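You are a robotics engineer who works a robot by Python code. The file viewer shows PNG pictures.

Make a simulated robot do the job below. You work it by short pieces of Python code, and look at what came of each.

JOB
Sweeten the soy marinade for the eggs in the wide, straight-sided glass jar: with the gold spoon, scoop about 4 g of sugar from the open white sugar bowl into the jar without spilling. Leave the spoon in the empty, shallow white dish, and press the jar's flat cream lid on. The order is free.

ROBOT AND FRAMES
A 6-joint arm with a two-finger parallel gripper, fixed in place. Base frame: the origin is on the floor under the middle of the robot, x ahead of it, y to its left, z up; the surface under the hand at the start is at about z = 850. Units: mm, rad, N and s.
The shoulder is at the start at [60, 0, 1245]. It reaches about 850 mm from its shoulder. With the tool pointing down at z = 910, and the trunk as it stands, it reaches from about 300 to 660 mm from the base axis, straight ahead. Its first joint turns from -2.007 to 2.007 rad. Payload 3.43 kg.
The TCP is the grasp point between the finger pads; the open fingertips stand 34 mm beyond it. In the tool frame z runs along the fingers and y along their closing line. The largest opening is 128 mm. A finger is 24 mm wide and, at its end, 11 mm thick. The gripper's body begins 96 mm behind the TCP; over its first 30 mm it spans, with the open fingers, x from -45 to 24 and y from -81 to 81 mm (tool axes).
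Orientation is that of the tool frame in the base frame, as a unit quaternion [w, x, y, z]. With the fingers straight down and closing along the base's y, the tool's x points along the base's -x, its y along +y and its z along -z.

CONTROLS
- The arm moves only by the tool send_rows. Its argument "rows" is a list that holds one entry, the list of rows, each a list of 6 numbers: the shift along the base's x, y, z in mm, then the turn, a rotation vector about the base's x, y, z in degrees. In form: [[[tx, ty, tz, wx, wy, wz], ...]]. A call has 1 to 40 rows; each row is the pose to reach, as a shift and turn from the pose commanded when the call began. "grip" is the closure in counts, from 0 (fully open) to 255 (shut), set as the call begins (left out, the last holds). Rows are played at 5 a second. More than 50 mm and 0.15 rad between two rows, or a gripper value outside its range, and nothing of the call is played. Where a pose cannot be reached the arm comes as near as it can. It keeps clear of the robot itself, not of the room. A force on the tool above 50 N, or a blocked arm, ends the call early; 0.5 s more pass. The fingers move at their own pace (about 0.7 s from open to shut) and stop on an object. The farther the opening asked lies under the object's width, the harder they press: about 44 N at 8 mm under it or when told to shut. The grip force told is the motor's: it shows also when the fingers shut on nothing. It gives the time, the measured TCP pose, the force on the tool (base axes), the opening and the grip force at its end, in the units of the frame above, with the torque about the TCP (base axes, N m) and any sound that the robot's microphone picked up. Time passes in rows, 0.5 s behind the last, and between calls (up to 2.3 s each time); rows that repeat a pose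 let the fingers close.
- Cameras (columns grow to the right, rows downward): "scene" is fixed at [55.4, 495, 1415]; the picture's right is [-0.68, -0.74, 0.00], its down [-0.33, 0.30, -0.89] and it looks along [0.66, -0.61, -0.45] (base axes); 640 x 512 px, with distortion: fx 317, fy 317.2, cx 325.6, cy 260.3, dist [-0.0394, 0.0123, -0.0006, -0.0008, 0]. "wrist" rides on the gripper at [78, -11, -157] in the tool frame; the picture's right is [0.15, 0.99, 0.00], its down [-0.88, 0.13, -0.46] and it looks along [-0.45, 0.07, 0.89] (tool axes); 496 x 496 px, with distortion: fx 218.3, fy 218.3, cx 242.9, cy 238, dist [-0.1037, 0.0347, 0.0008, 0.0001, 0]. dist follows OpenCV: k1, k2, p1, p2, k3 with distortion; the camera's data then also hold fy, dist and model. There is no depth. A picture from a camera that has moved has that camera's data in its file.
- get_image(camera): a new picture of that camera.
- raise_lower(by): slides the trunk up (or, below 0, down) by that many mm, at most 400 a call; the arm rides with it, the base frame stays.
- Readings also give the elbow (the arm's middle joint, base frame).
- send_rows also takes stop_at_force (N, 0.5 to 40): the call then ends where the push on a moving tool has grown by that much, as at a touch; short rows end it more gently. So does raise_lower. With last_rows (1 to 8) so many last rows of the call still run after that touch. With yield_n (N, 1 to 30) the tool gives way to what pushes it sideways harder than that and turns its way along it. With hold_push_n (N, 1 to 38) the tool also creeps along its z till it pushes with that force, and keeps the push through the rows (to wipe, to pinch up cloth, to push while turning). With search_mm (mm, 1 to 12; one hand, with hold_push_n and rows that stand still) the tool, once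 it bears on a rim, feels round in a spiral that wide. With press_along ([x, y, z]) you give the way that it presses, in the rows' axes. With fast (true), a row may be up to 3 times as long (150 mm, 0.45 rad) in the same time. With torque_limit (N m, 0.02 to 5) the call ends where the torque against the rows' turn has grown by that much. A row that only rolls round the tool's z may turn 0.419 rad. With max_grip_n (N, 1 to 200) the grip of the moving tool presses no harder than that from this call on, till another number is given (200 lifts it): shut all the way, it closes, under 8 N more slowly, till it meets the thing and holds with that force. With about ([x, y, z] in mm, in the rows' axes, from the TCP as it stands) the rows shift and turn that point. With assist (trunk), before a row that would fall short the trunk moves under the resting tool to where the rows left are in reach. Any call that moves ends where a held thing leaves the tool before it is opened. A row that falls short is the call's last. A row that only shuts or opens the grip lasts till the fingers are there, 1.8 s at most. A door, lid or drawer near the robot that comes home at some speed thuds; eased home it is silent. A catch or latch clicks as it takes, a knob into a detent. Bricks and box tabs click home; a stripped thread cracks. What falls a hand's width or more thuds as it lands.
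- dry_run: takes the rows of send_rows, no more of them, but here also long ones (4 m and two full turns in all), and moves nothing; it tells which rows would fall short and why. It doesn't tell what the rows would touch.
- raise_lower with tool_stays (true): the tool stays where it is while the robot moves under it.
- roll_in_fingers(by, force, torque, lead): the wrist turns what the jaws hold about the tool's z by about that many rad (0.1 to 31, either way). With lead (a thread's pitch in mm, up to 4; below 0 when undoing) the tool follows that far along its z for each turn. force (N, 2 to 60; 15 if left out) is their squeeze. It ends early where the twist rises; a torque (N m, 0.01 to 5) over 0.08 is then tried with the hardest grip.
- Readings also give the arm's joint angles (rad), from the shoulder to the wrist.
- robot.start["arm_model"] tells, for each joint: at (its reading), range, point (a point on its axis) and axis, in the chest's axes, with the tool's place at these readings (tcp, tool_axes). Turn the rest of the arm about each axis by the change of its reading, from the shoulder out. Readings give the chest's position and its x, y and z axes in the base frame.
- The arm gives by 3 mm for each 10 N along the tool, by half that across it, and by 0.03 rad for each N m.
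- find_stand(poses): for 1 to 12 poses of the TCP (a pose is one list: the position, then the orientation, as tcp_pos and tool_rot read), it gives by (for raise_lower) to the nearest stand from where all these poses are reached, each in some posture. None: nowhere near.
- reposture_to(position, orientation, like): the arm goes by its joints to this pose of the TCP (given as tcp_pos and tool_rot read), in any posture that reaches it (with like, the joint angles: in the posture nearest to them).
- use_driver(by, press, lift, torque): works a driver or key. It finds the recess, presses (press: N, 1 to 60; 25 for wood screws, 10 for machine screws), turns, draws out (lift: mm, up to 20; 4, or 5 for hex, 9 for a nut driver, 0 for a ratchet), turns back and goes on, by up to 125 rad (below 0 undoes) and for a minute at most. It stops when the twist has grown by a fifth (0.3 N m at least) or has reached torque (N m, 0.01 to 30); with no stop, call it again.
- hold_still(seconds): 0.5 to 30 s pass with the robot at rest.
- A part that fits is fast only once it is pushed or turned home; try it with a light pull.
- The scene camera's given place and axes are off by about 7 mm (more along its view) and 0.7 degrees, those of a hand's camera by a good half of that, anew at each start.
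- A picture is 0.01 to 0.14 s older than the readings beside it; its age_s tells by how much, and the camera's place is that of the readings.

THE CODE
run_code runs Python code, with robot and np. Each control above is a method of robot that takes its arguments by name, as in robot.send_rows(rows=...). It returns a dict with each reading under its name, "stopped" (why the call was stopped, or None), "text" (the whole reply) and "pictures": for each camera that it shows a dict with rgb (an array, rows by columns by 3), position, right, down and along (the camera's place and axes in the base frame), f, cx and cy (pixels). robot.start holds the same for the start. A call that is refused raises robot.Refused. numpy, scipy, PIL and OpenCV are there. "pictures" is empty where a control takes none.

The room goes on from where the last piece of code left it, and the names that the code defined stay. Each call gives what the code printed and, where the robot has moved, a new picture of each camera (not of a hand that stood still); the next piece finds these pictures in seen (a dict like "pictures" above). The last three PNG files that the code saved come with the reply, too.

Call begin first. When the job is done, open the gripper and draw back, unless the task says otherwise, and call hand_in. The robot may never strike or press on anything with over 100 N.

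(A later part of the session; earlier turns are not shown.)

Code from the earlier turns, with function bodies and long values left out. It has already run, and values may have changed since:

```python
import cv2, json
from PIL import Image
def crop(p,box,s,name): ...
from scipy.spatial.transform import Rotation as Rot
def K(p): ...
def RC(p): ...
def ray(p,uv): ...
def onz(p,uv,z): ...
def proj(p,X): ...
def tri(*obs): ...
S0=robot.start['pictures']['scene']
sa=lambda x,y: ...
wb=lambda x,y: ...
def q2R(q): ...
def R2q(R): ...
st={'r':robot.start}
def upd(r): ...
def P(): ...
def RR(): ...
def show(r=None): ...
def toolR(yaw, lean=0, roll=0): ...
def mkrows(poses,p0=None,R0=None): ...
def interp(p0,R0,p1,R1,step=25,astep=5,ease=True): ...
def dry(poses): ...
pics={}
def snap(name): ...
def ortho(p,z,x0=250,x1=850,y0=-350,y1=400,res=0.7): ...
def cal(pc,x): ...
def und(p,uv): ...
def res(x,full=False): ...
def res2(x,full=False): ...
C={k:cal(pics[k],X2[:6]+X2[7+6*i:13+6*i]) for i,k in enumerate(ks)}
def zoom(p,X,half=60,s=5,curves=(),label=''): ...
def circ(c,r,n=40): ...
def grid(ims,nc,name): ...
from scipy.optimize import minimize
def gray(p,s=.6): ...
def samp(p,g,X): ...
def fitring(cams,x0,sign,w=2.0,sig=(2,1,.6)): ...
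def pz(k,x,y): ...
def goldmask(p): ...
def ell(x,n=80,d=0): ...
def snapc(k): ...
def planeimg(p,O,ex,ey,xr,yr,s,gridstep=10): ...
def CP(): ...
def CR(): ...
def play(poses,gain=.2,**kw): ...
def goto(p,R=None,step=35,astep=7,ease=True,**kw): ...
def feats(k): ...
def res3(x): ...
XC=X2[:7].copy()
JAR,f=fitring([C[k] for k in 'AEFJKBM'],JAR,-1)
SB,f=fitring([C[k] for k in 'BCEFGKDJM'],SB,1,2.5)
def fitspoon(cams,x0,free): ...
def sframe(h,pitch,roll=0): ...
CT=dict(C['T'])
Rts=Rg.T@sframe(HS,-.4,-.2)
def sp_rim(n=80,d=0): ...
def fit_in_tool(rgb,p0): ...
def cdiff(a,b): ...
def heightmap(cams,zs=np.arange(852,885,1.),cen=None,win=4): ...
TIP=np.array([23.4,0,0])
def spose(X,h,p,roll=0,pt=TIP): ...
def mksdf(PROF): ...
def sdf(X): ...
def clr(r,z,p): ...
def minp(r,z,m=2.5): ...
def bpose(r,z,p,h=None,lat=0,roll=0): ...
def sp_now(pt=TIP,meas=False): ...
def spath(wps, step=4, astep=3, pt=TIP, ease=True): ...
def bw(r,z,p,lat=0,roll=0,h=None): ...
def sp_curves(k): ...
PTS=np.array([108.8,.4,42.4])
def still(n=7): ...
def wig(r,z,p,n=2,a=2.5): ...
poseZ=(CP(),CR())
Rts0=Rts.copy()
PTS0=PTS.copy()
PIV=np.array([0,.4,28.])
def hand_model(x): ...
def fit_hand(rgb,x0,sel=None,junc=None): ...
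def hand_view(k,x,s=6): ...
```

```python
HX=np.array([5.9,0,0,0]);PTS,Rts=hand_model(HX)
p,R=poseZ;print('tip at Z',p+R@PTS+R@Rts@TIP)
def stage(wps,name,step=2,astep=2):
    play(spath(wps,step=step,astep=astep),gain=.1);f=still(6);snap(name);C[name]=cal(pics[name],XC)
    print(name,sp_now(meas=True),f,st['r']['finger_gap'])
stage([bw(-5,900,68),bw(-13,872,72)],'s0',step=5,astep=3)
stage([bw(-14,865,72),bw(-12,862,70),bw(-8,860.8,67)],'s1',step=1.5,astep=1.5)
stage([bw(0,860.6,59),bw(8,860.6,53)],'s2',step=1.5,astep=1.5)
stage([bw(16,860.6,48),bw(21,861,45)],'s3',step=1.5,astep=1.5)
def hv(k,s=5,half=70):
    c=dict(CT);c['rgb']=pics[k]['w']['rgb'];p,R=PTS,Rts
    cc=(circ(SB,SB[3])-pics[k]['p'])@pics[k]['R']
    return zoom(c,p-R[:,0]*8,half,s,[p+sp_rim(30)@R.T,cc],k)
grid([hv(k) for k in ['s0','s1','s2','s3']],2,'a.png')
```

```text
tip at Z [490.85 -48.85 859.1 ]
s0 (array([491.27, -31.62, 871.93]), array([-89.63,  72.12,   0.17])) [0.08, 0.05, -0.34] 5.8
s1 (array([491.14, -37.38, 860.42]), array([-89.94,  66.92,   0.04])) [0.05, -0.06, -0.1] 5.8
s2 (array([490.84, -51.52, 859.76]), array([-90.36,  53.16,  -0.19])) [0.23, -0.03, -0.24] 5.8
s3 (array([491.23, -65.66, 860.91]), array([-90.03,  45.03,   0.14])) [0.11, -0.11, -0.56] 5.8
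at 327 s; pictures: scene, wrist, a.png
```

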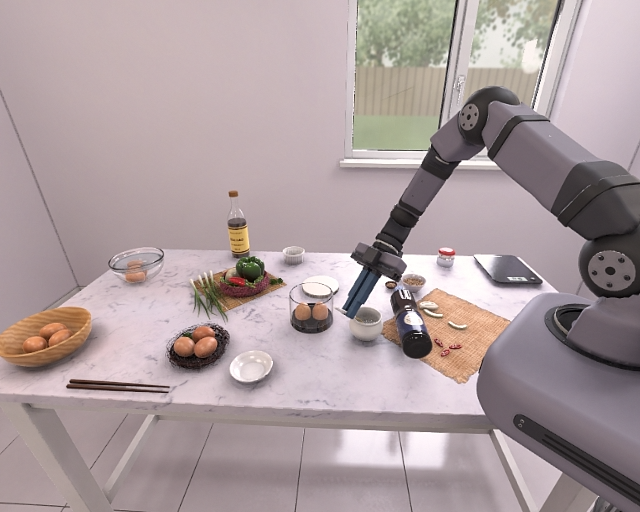

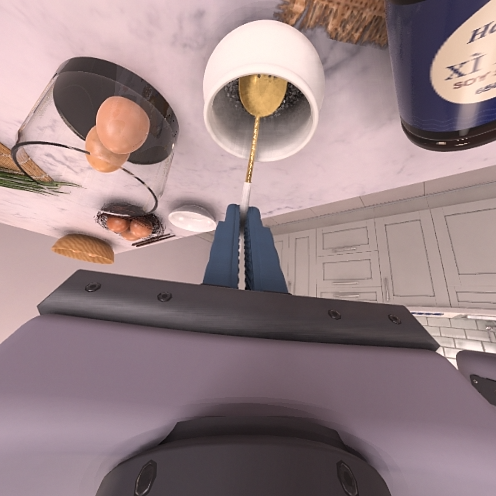

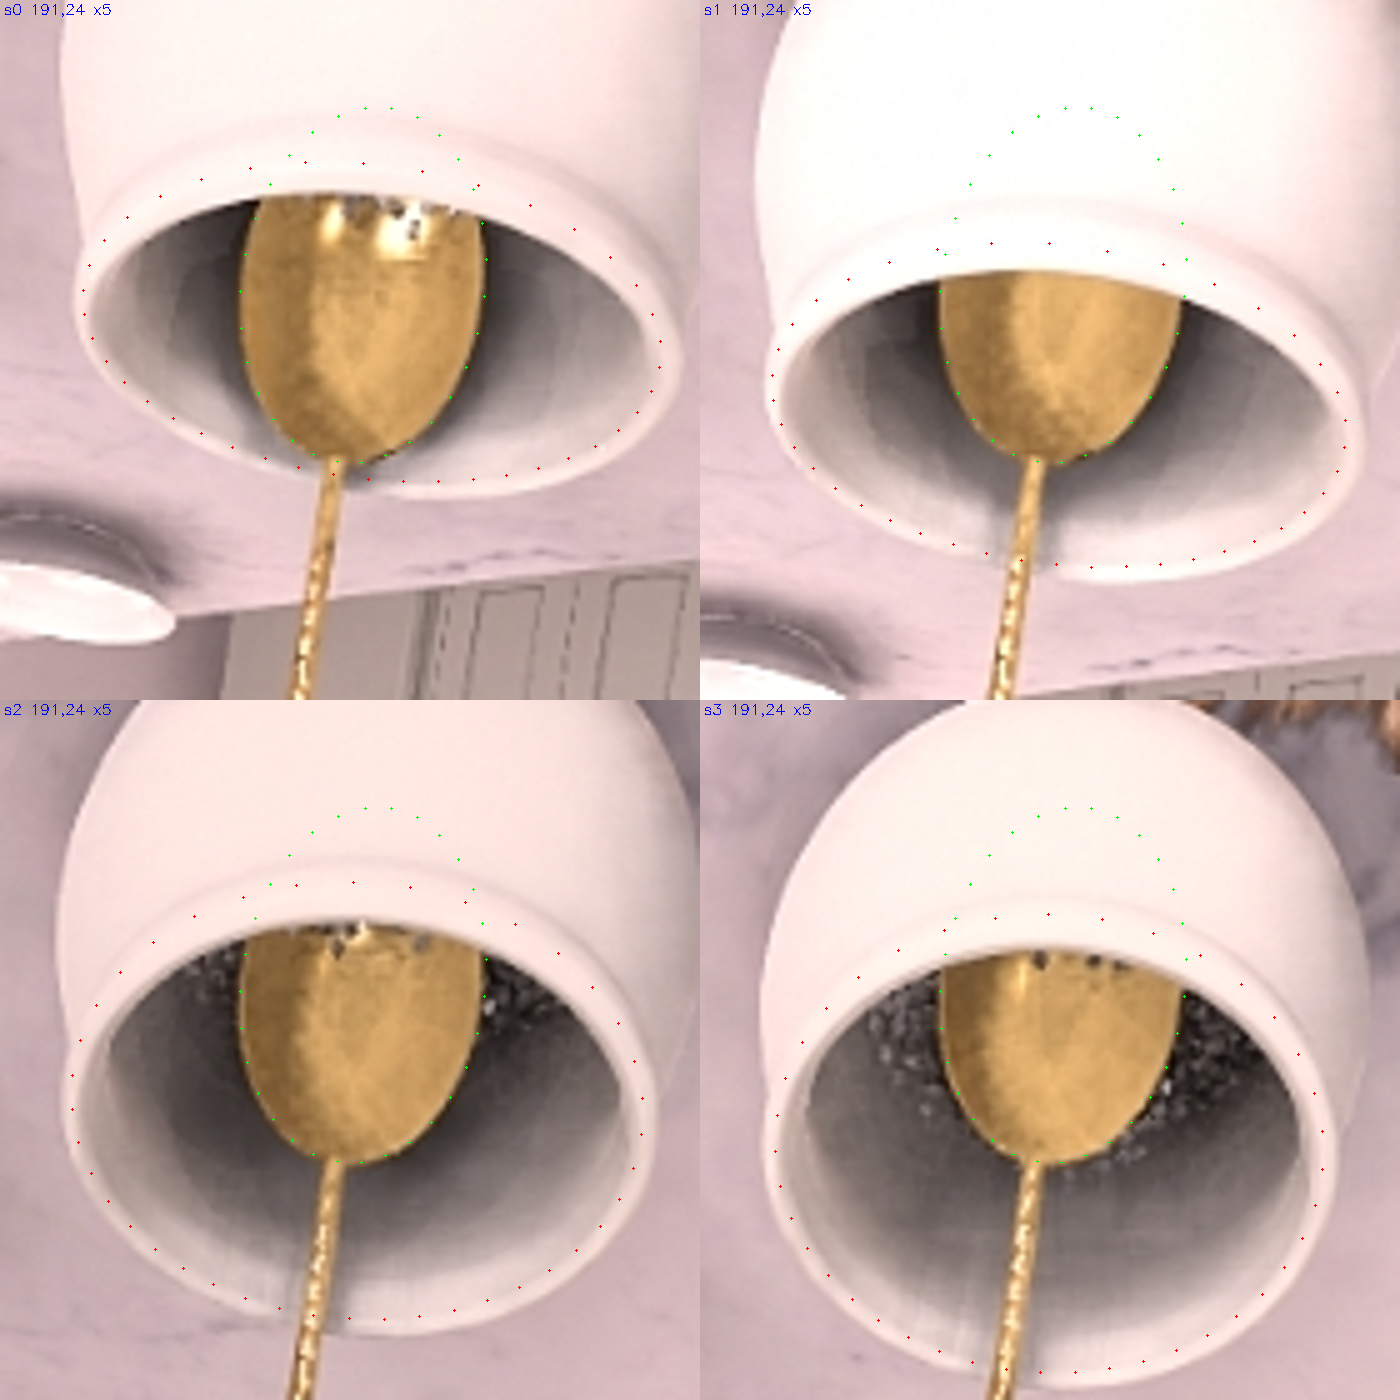

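```python
stage([bw(25,862,42.5),bw(28,864.5,39),bw(31,868,35.5)],'s4',step=1.5,astep=1.5)
stage([bw(33,872,32.5),bw(35.5,878,28.5),bw(36.5,885,23.5)],'s5',step=1.5,astep=1.5)
stage([bw(35,892,19),bw(32,900,14),bw(30,907,9.5)],'s6',step=2,astep=1.5)
stage([bw(27,916,3),bw(24,925,0)],'s7',step=2,astep=1.5)
grid([hv(k) for k in ['s4','s5','s6','s7']],2,'a.png')
```

```text
s4 (array([491.1 , -75.25, 868.  ]), array([-89.94,  35.75,  -0.01])) [-0.06, 0.15, -0.36] 5.8
s5 (array([490.14, -81.  , 885.13]), array([-90.01,  23.54,   0.13])) [0.18, -0.04, -0.34] 5.8
s6 (array([490.87, -75.03, 906.91]), array([-89.88,   9.4 ,   0.22])) [0.18, -0.06, -0.65] 5.8
s7 (array([489.72, -69.74, 925.44]), array([-90.16,   0.08,  -0.2 ])) [-0.01, -0.02, -0.51] 5.8
at 347 s; pictures: scene, wrist, a.png
```

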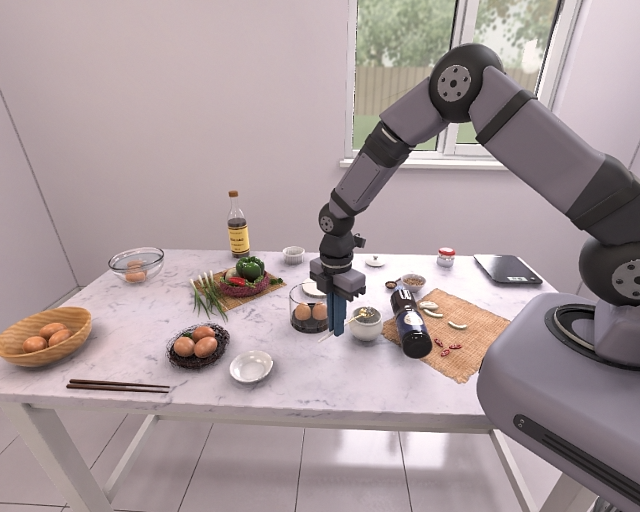

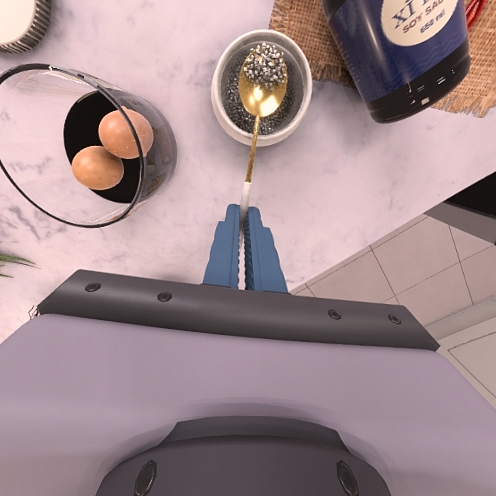

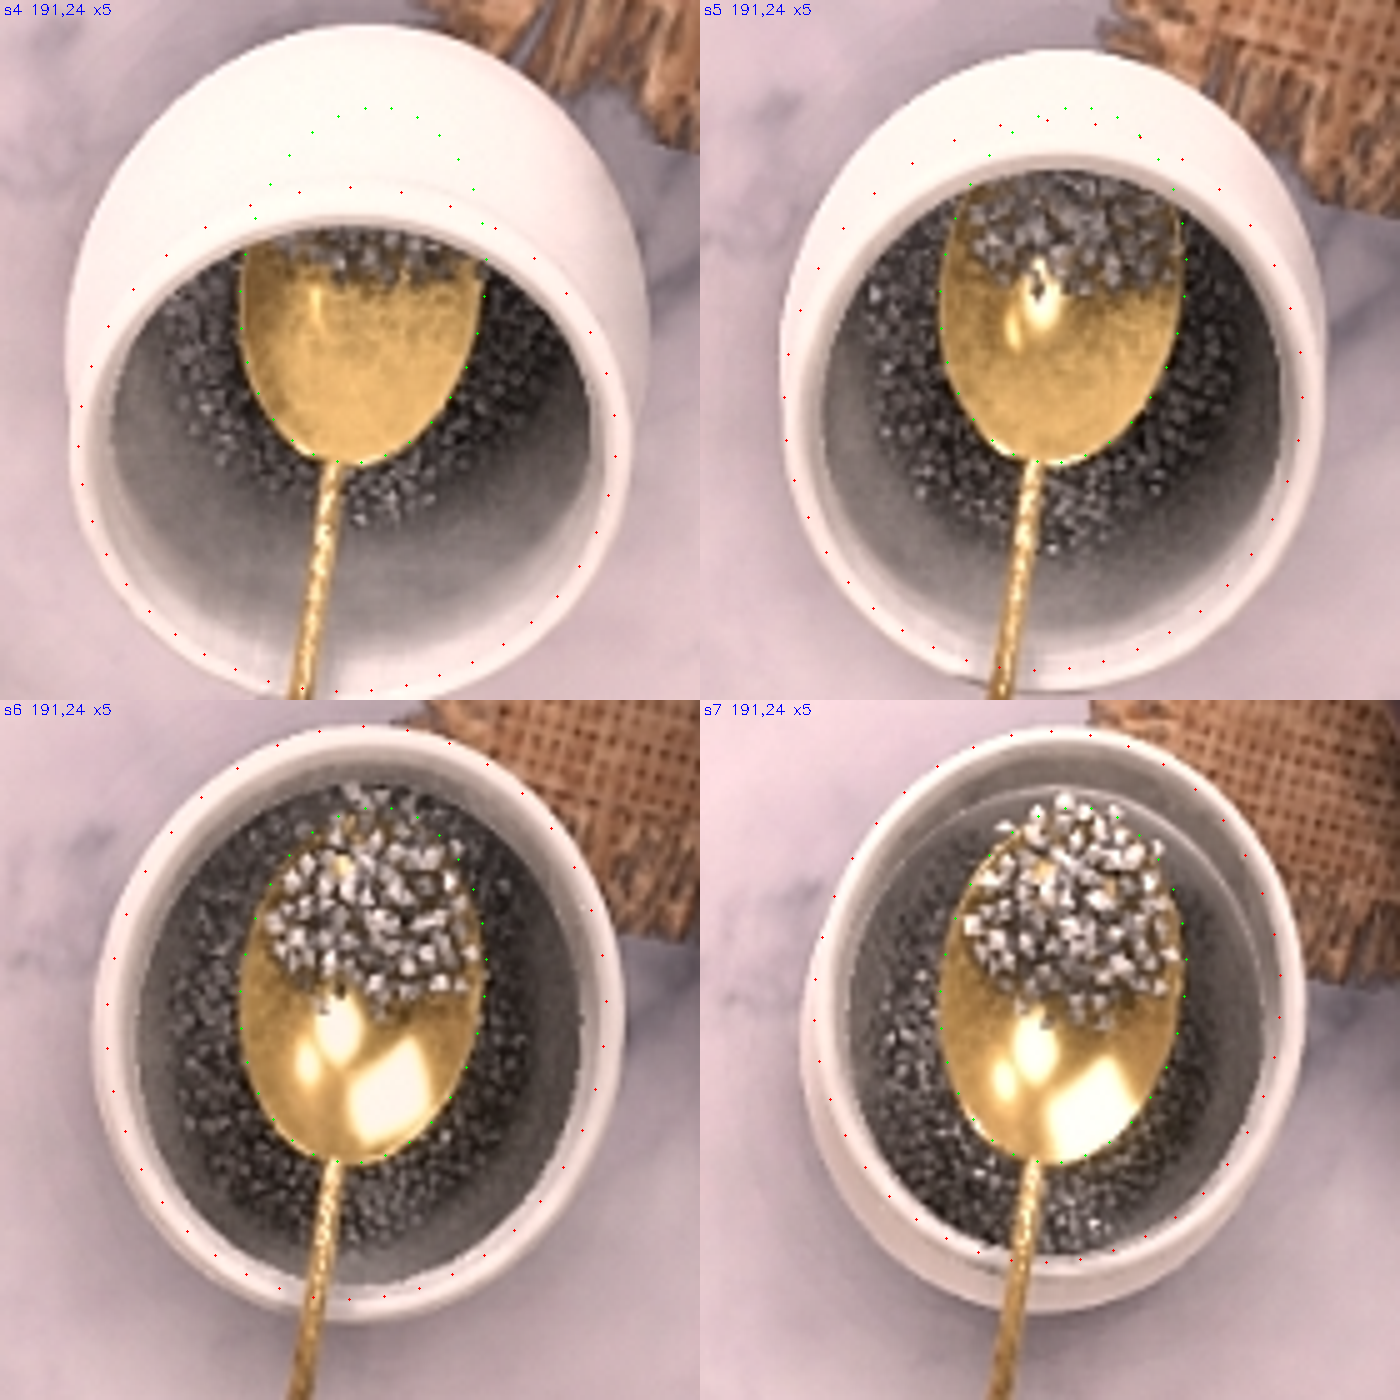

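```python
import time
Image.fromarray(np.hstack([cv2.resize(pics[k]['s']['rgb'][295:348,342:390],None,fx=6,fy=6,interpolation=cv2.INTER_CUBIC) for k in ['W','s2','s3','s4','s5','s7']])).save('b.png')
def weigh(n):
    out=[]
    for i in range(n):
        r=upd(robot.hold_still(seconds=30));out.append(r['mean force'])
    return np.array(out)
t=time.time();w1=weigh(3);print(time.time()-t,w1)
def avgimg(n=6):
    return np.mean([robot.get_image(camera='wrist')['pictures']['wrist']['rgb'].astype(float) for i in range(n)],0).round().astype(np.uint8)
def spoonview(rgb,s=14,dz=-2):
    c=dict(CT);c['rgb']=rgb
    return planeimg(c,PTS+Rts[:,2]*dz,-Rts[:,1],Rts[:,0],(-24,24),(-28,30),s)
L1=avgimg()
Image.fromarray(np.hstack([spoonview(pics['Z2']['w']['rgb']),spoonview(L1)])).save('a.png')
```

```text
95.60165858268738 [[-0.04 -0.01 -0.39]
 [-0.02 -0.02 -0.4 ]
 [-0.03  0.04 -0.38]]
at 437 s; pictures: scene, wrist, b.png, a.png
```

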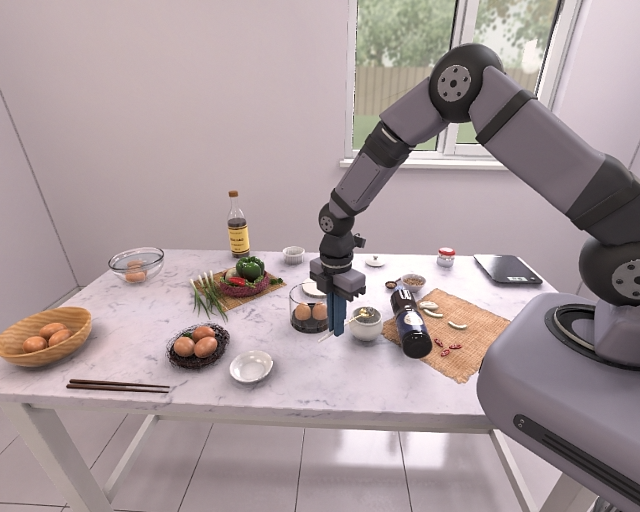

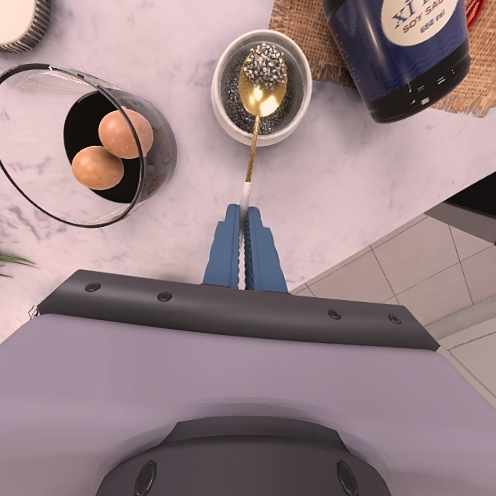

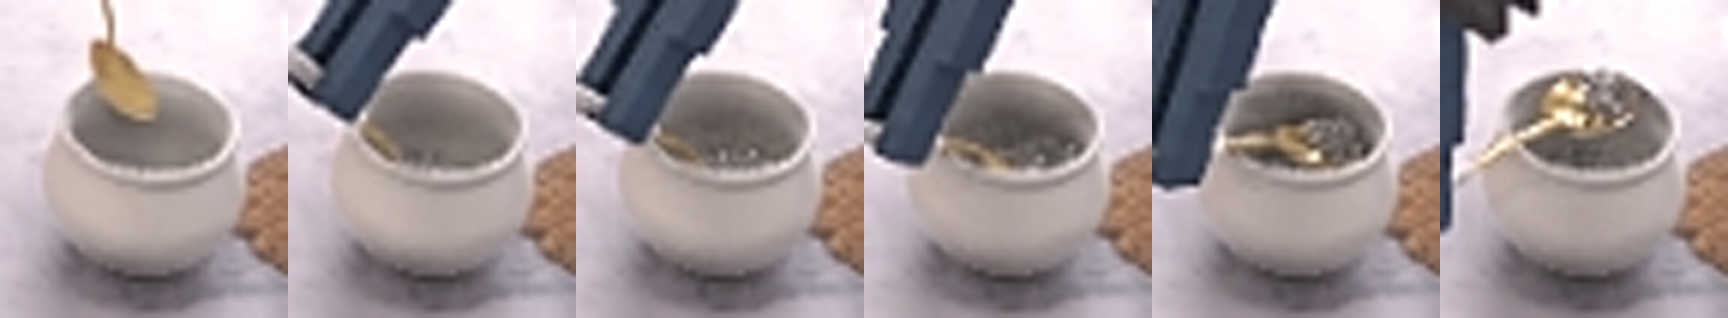

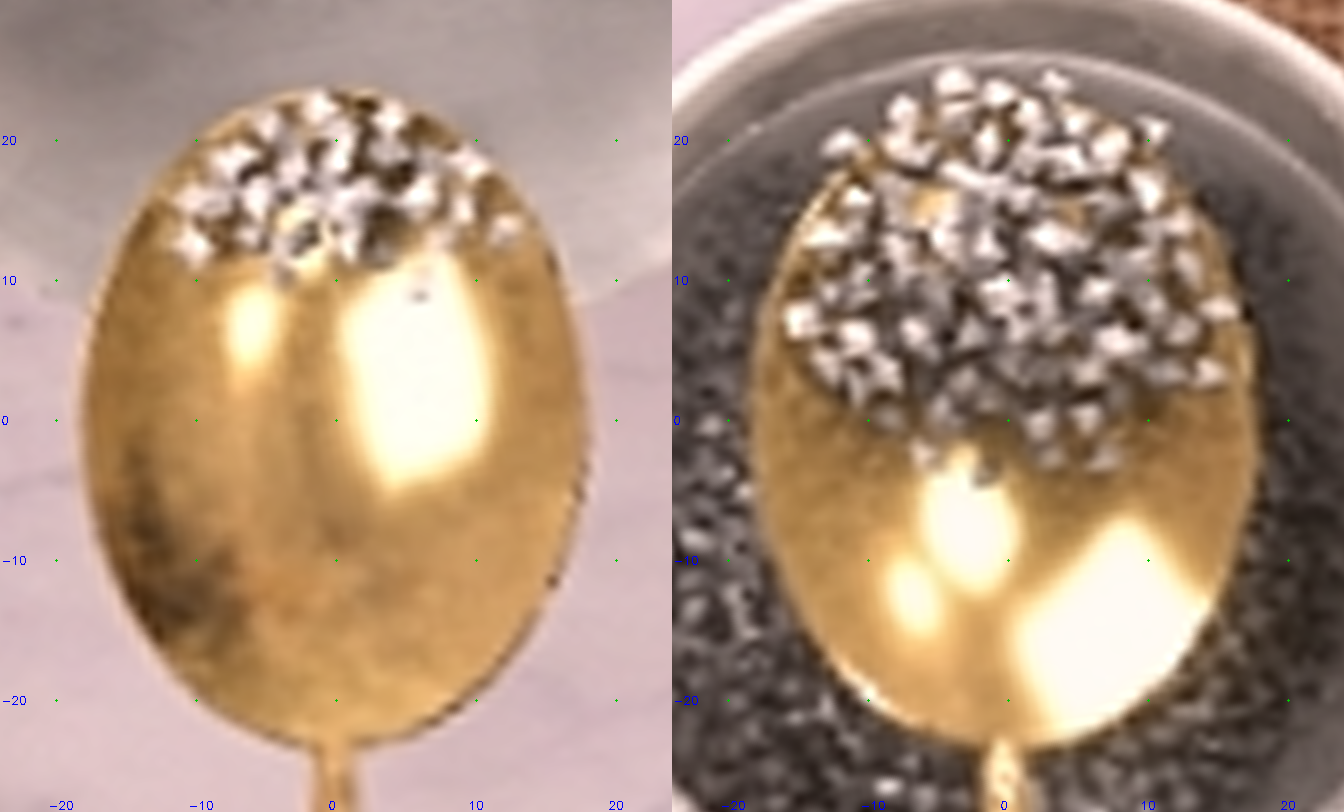

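```python
Z3=np.zeros(3)
def cw(dr,z,p,lat=0,roll=0): return bw(dr,z,p,lat,roll)
def cgo(wps,step=3,astep=2,ease=True,**kw): return play(spath(wps,step=step,astep=astep,pt=Z3,ease=ease),gain=.1,**kw)
ims=[]
def look(n=2):
    still(4);im=avgimg(n);ims.append(im);return im
cgo([cw(0,931,0),cw(0,936,-15)]);look()
cgo([cw(0,940,-25)]);look()
def shake(z,p,a=2,n=6,lat=0):
    ps=[]
    for i in range(n):
        for s in (1,-1):
            w=cw(s*a,z,p,lat=s*lat);ps.append(spose(w[:3],w[3],w[4],w[5],Z3))
    w=cw(0,z,p);ps.append(spose(w[:3],w[3],w[4],w[5],Z3));play(ps,gain=.1)
shake(940,-25,2.5);look()
Image.fromarray(np.hstack([spoonview(i,11) for i in ims])).save('a.png')
```

```text
at 448 s; pictures: scene, wrist, a.png
```

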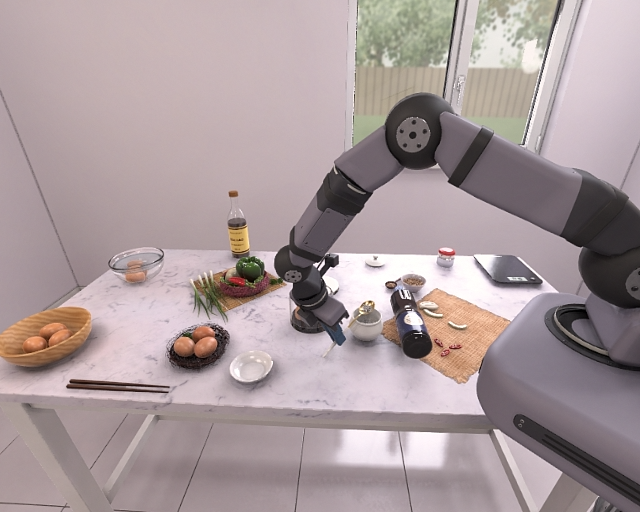

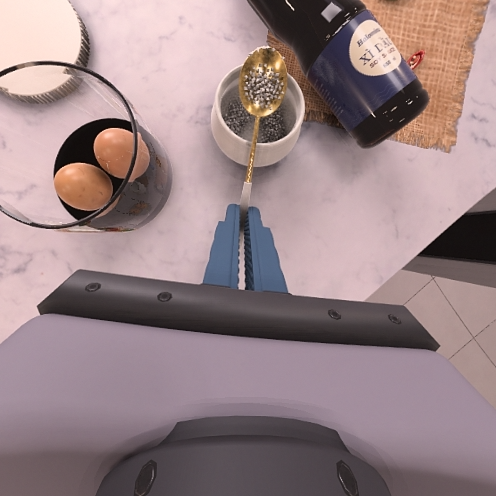

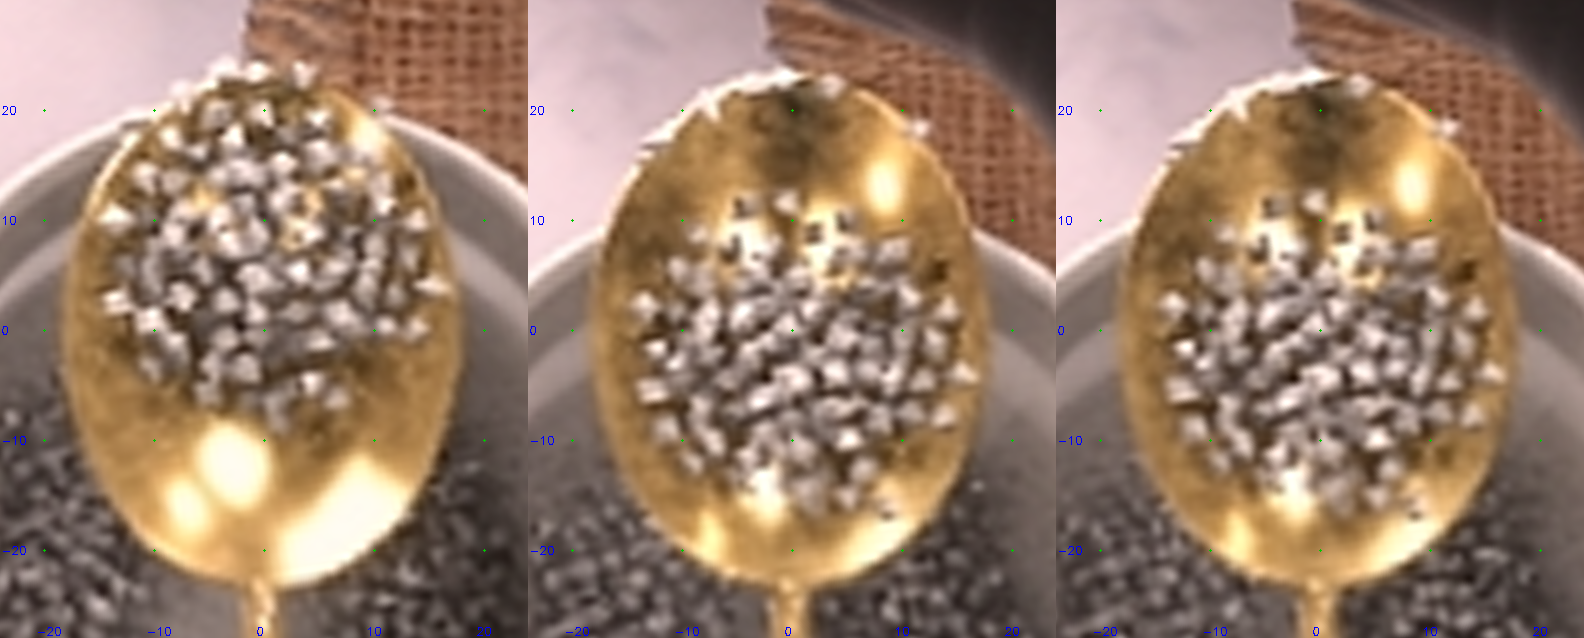

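```python
cgo([cw(0,935,-12),cw(0,931,0)]);ims=[];L1b=look(4)
WPOSE=(CP(),CR())
t=time.time();wl=weigh(14);print(time.time()-t);print(wl.T,wl.mean(0),wl.std(0,ddof=1))
look(4)
Image.fromarray(np.hstack([spoonview(i,14) for i in ims])).save('a.png')
```

```text
391.1896815299988
[[ 0.02  0.02  0.    0.01  0.05  0.02  0.    0.06  0.01 -0.07 -0.03  0.02  0.01 -0.01]
 [-0.03  0.01  0.01 -0.02 -0.01 -0.03 -0.01 -0.05  0.04  0.   -0.01 -0.01  0.   -0.04]
 [-0.39 -0.41 -0.34 -0.37 -0.39 -0.39 -0.36 -0.36 -0.36 -0.38 -0.33 -0.41 -0.35 -0.39]] [ 0.01 -0.01 -0.37] [0.03 0.02 0.02]
at 874 s; pictures: scene, wrist, a.png
```

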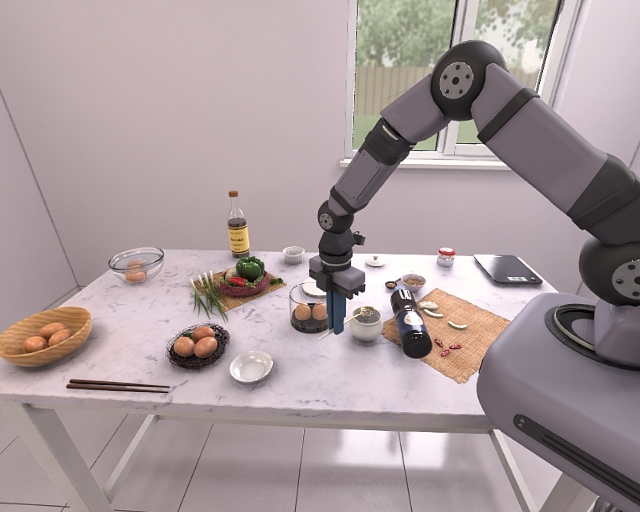

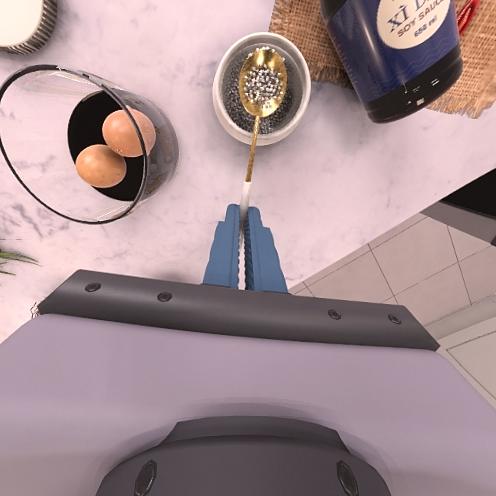

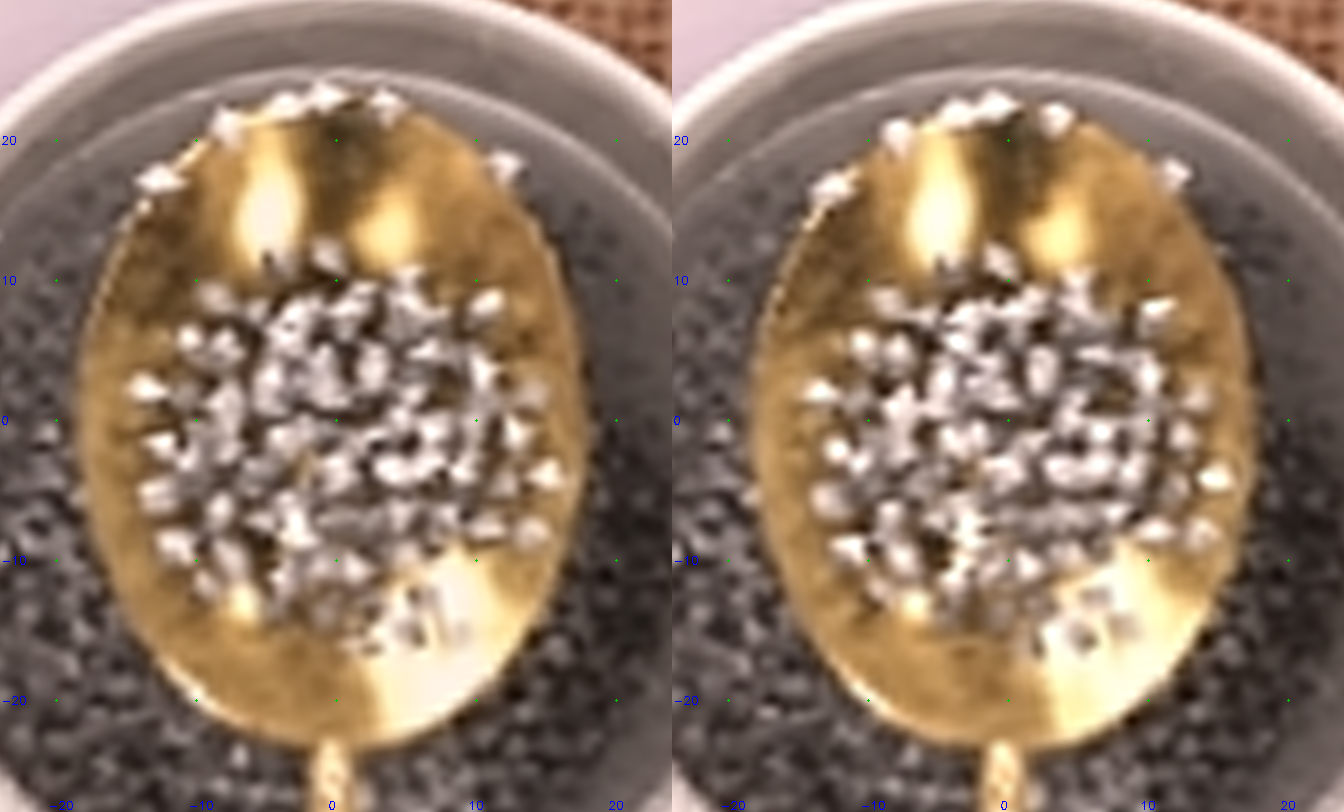

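```python
wl=np.vstack([w1,wl,weigh(25)]);print(len(wl),np.round(wl.mean(0)*1000,1),np.round(wl.std(0,ddof=1)*1000,1))
look(4);show()
for i in ims: print(fit_hand(i,HX))
Image.fromarray(np.hstack([spoonview(i,11) for i in ims])).save('a.png')
```

```text
42 [  -1.9   -7.9 -382.1] [29.9 25.7 27.5]
{'stopped': None, 'time': 1624.4, 'tcp_pos': [491.7, 64.2, 958.3], 'force': [0.0, 0.2, -0.7], 'torque': [0.05, 0.02, 0.01], 'finger_gap': 5.8, 'grasp_force': 22.8, 'joint angles': [-0.168, 0.77, 0.0, 1.747, -0.051, 0.632, -1.363], 'chest position': [0.5, 0.0, 1245.2]}
(array([ 6.12, -1.64, -0.04,  0.02]), np.float64(-28.19320829820837))
(array([ 5.58, -2.06, -0.02, -0.1 ]), np.float64(-28.228564119409782))
(array([ 4.03, -1.96, -0.04, -0.06]), np.float64(-28.97062425289261))
at 1624 s; pictures: scene, wrist, a.png
```

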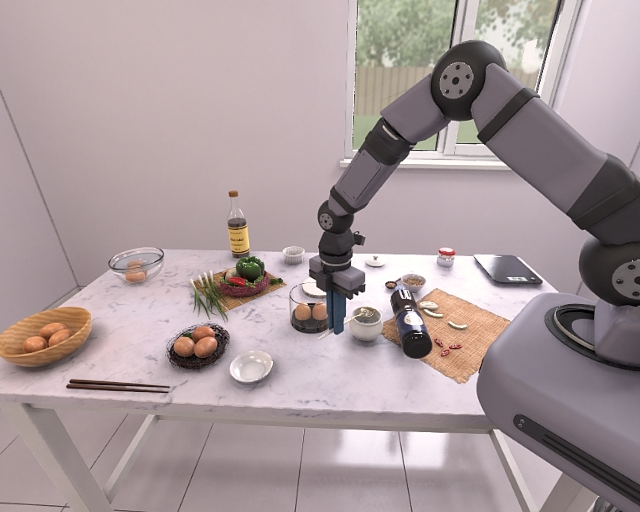

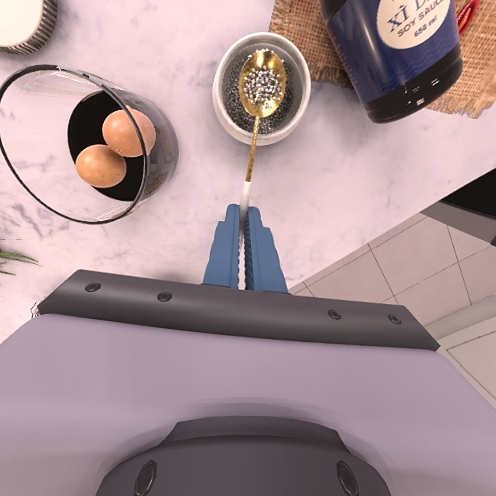

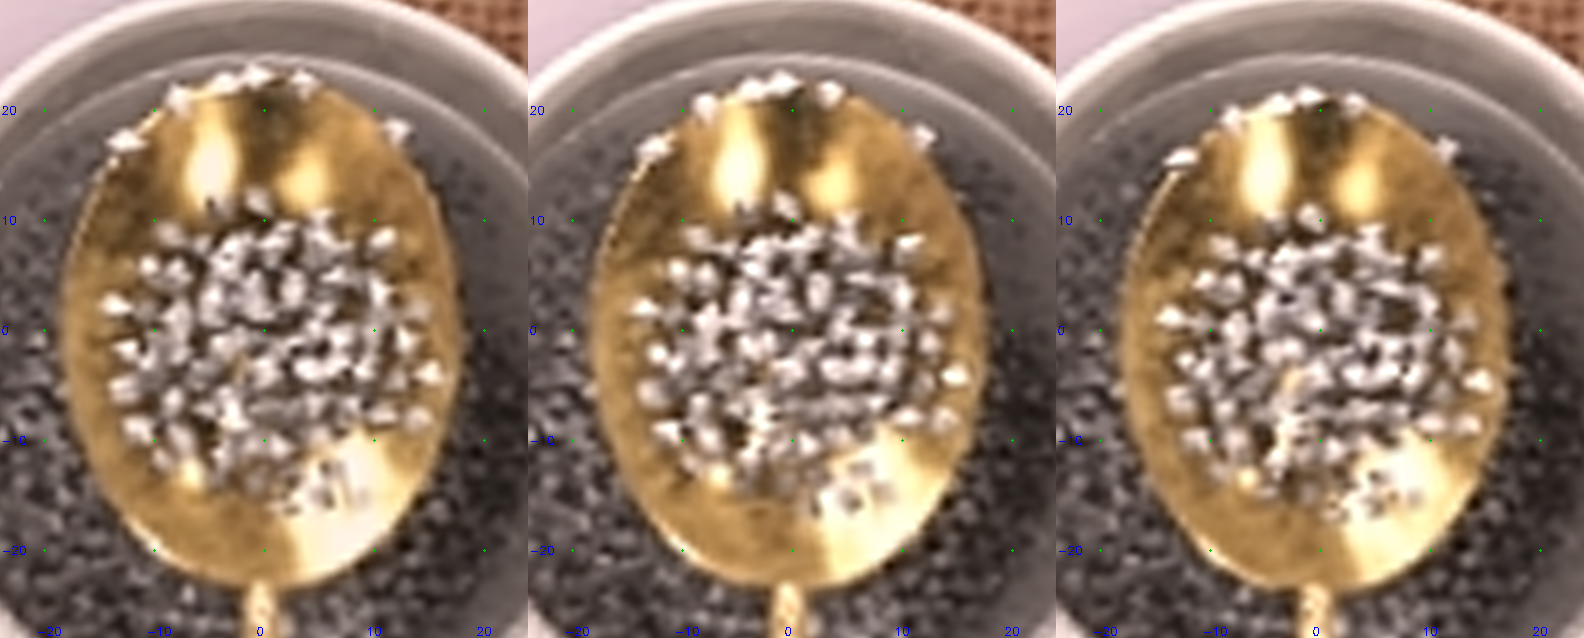

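```python
HX=np.array([3.9,0,0,0]);PTS,Rts=hand_model(HX)
for w in [bw(18,912,25),bw(10,902,50),bw(3,902,70),bw(0,905,80),bw(-2,908,90)]:
    R=sframe(0,w[4]);r_=-(w[1]-SB[1]);print(w[4],np.round(clr(r_,w[2],w[4]),1))
dry([spose(w[:3],*w[3:]) for w in [bw(18,912,25),bw(10,902,50),bw(3,902,70),bw(0,905,80),bw(-2,908,90)]])
ims=[]
play(spath([bw(18,914,22),bw(10,902,50)],step=3,astep=3),gain=.1);look()
play(spath([bw(3,902,70)],step=3,astep=3),gain=.1);look()
play(spath([bw(0,905,80)],step=3,astep=3),gain=.1);look();show()
Image.fromarray(np.hstack([spoonview(i,11) for i in ims])).save('a.png')
```

```text
25.0 [16.3 19.1]
50.0 [17.3 26.8]
70.0 [17.9 37.8]
80.0 [19.  43.1]
90.0 [20.1 51.7]
every row is in reach
{'stopped': None, 'time': 1636.3, 'tcp_pos': [491.2, -48.0, 1042.3], 'force': [-0.4, -0.2, 0.2], 'torque': [-0.01, 0.0, -0.01], 'finger_gap': 5.8, 'grasp_force': 23.2, 'joint angles': [0.597, 1.246, 0.0, 1.173, 0.96, 1.751, -2.553], 'chest position': [0.5, 0.0, 1245.2]}
at 1636 s; pictures: scene, wrist, a.png
```

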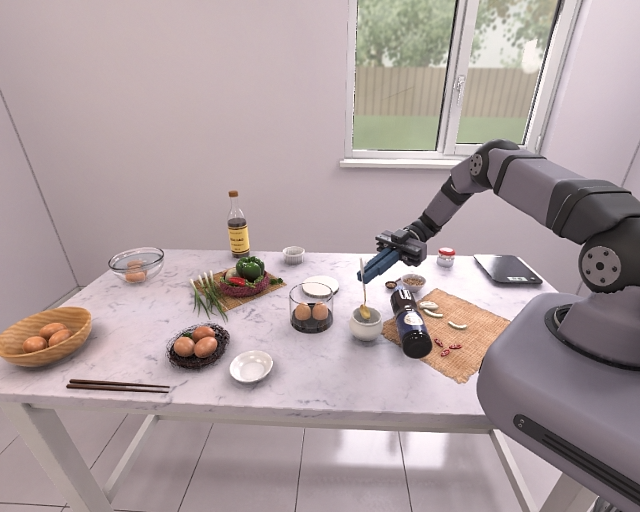

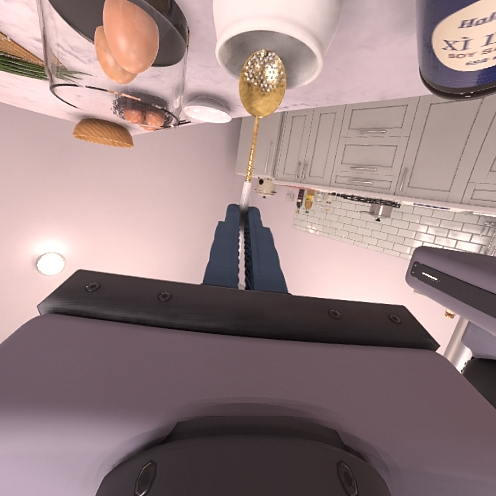

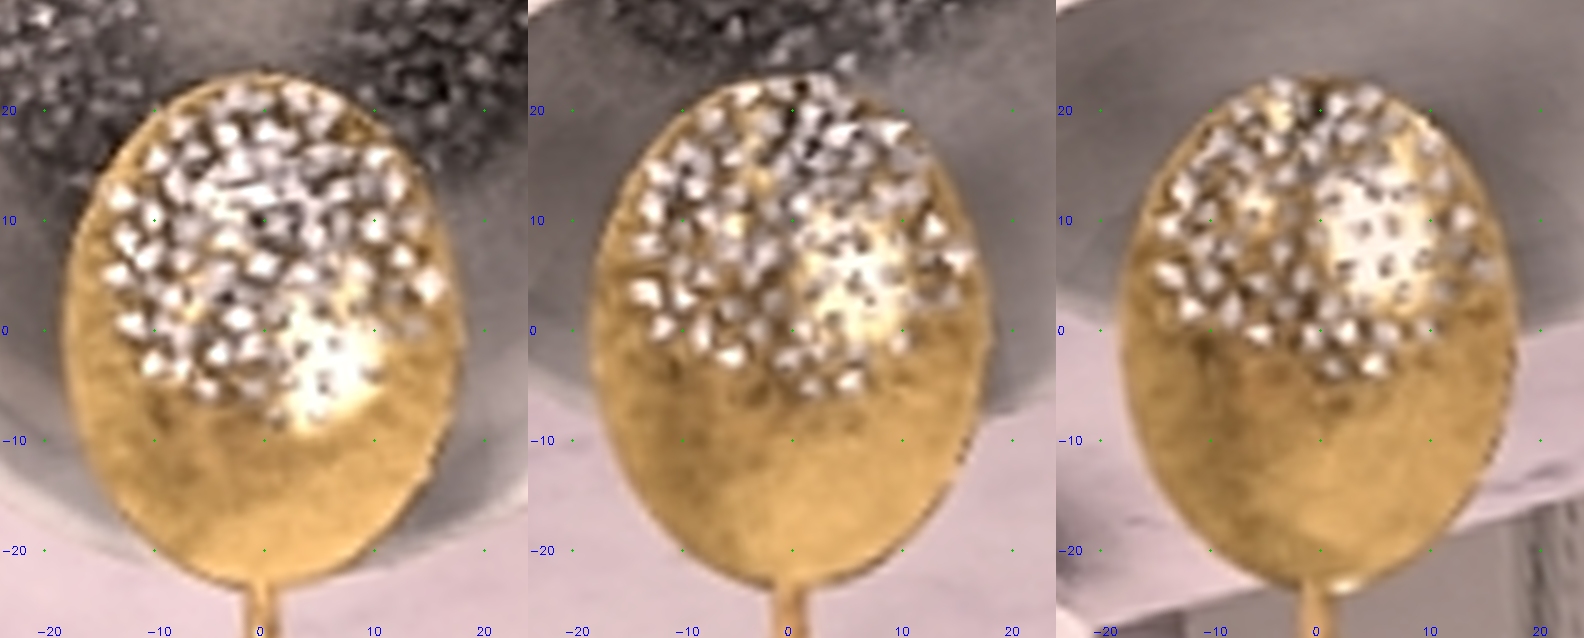

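```python
mono80=avgimg(6);ims=[]
play(spath([bw(-2,908,90)],step=3,astep=2),gain=.1);look();show()
def tshake(w,d,n=5,**kw):
    w=np.array(w,float);ps=[]
    for i in range(n):
        for s in (1,-1):
            v=w+s*np.array(d);ps.append(spose(v[:3],*v[3:]))
    ps.append(spose(w[:3],*w[3:]));return play(ps,gain=.1,**kw)
tshake(bw(-2,908,90),[0,5,0,0,0,0]);look()
Image.fromarray(np.hstack([spoonview(i,11) for i in [mono80]+ims])).save('a.png')
for h in (270,255,240):
    print(h);dry([spose(w[:3],*w[3:]) for w in [bw(-2,908,90,h=h),bw(-2,908,100,h=h),bw(-2,908,110,h=h),bw(-2,908,120,h=h)]])
```

```text
{'stopped': None, 'time': 1639.7, 'tcp_pos': [491.2, -71.2, 1042.5], 'force': [0.4, 0.2, -0.1], 'torque': [0.0, -0.04, -0.04], 'finger_gap': 5.8, 'grasp_force': 23.3, 'joint angles': [0.641, 1.44, 0.0, 0.918, 1.042, 1.957, -2.482], 'chest position': [0.5, 0.0, 1245.2]}
270
would fall short: row 2, 3, 4 (row 2: joint 5 at its end (1 is at the shoulder); short by 15.0 mm and 0.105 rad; no clear posture reaches the last pose from here; it does with the tool turned by [-0.367, 0.175, -0.332] rad about the base axes; with assist the robot looks for a place from which the rows are in reach)
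255
would fall short: row 3, 4 (row 3: joint 5 at its end (1 is at the shoulder); short by 9.0 mm and 0.07 rad; the last pose is in reach with the trunk moved by -650.0 mm; with assist the robot looks for a place from which the rows are in reach)
240
would fall short: row 4 (row 4: joint 5 at its end (1 is at the shoulder); short by 12.0 mm and 0.087 rad; the last pose is in reach with the trunk moved by -550.0 mm; with assist the robot looks for a place from which the rows are in reach)
at 1643 s; pictures: scene, wrist, a.png
```

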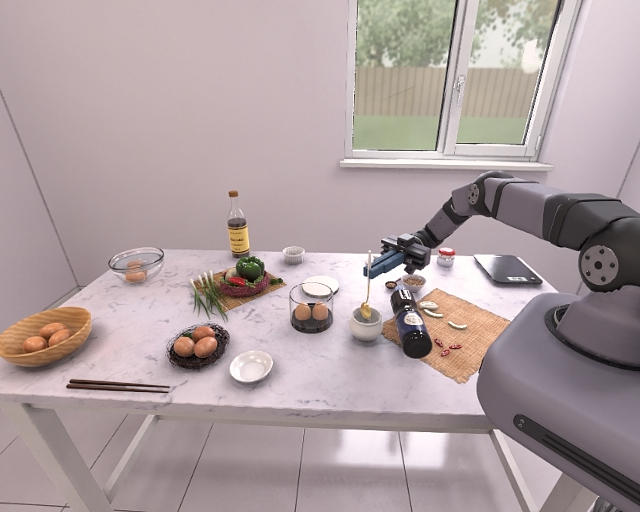

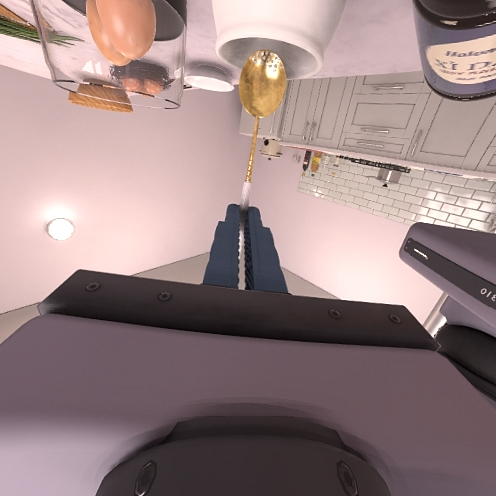

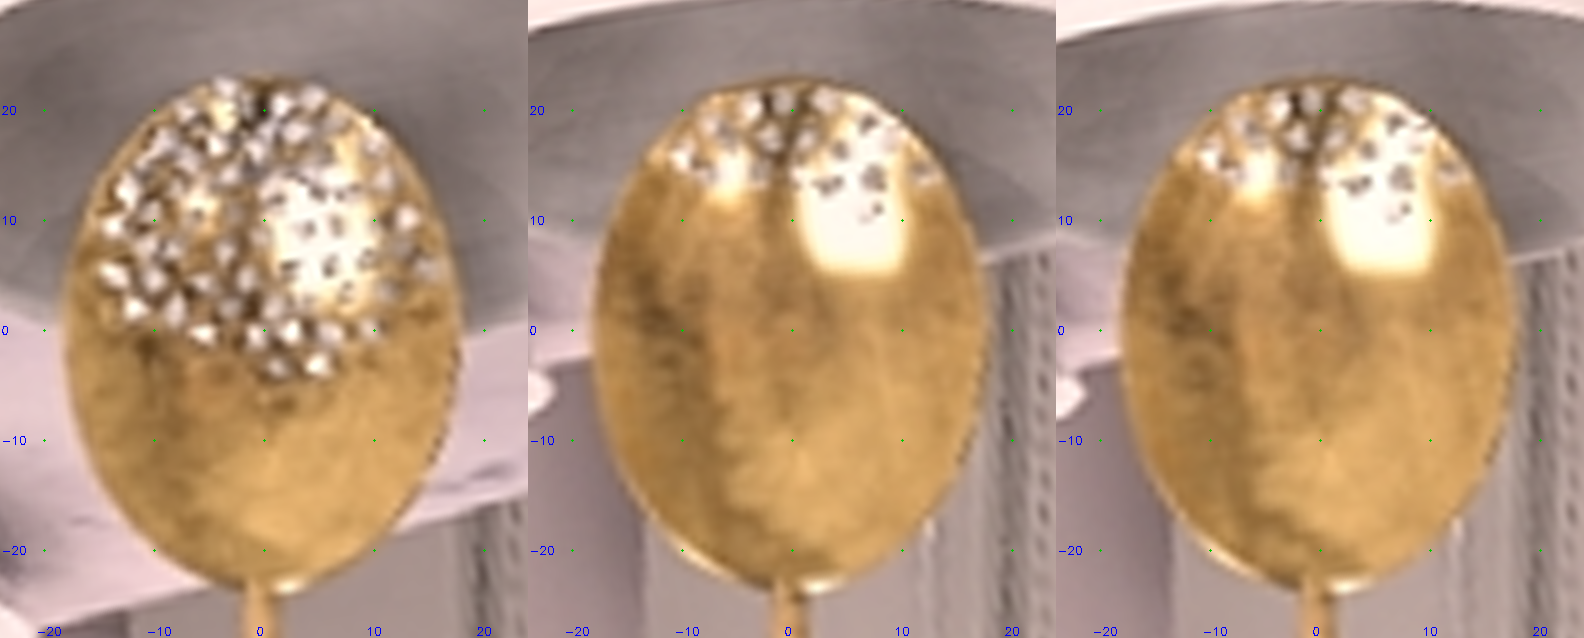

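```python
def camat(pose): return pose[0]+pose[1]@np.array([78,-11,-157.])
def jw(dx,dy,z,h,p,roll=0): return np.array([JAR[0]+dx,JAR[1]+dy,z,h,p,roll],float)
def ps_(ws): return [spose(w[:3],*w[3:]) for w in ws]
for h in (250,240,230,220,210):
    ws=[jw(0,0,990,h,85),jw(0,0,935,h,85),jw(0,0,935,h,95),jw(0,0,945,h,100),jw(0,0,950,h,105),jw(0,0,955,h,110),jw(0,0,960,h,115)]
    print(h,camat(ps_(ws)[4]),end=' ');dry(ps_(ws))
# bottle position
for uv in [(415,343),(402,298)]: print(onz(S0,uv,885))
a=planeimg(C['A'],[0,0,885],[1,0,0],[0,1,0],(350,800),(-280,120),2,50)
b=np.hstack([planeimg(C[k],[JAR[0],JAR[1],885],[1,0,0],[0,1,0],(-70,70),(-70,70),4) for k in ['K','J','E']])
Image.fromarray(a).save('a.png');Image.fromarray(b).save('b.png')
```

```text
250 [ 572.26 -167.98  965.89] every row is in reach
240 [ 539.79 -154.91  965.89] every row is in reach
230 [ 510.08 -136.39  965.89] every row is in reach
220 [ 484.04 -113.    965.89] every row is in reach
210 [462.46 -85.44 965.89] would fall short: row 3, 4, 5, 6, 7 (row 3: joint 6 at its end (1 is at the shoulder); short by 13.0 mm and 0.087 rad; another posture of the arm reaches the last pose; with assist the robot looks for a place from which the rows are in reach)
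[350.11 -75.54 885.  ]
[ 490.5  -219.15  885.  ]
at 1643 s; pictures: scene, wrist, a.png, b.png
```

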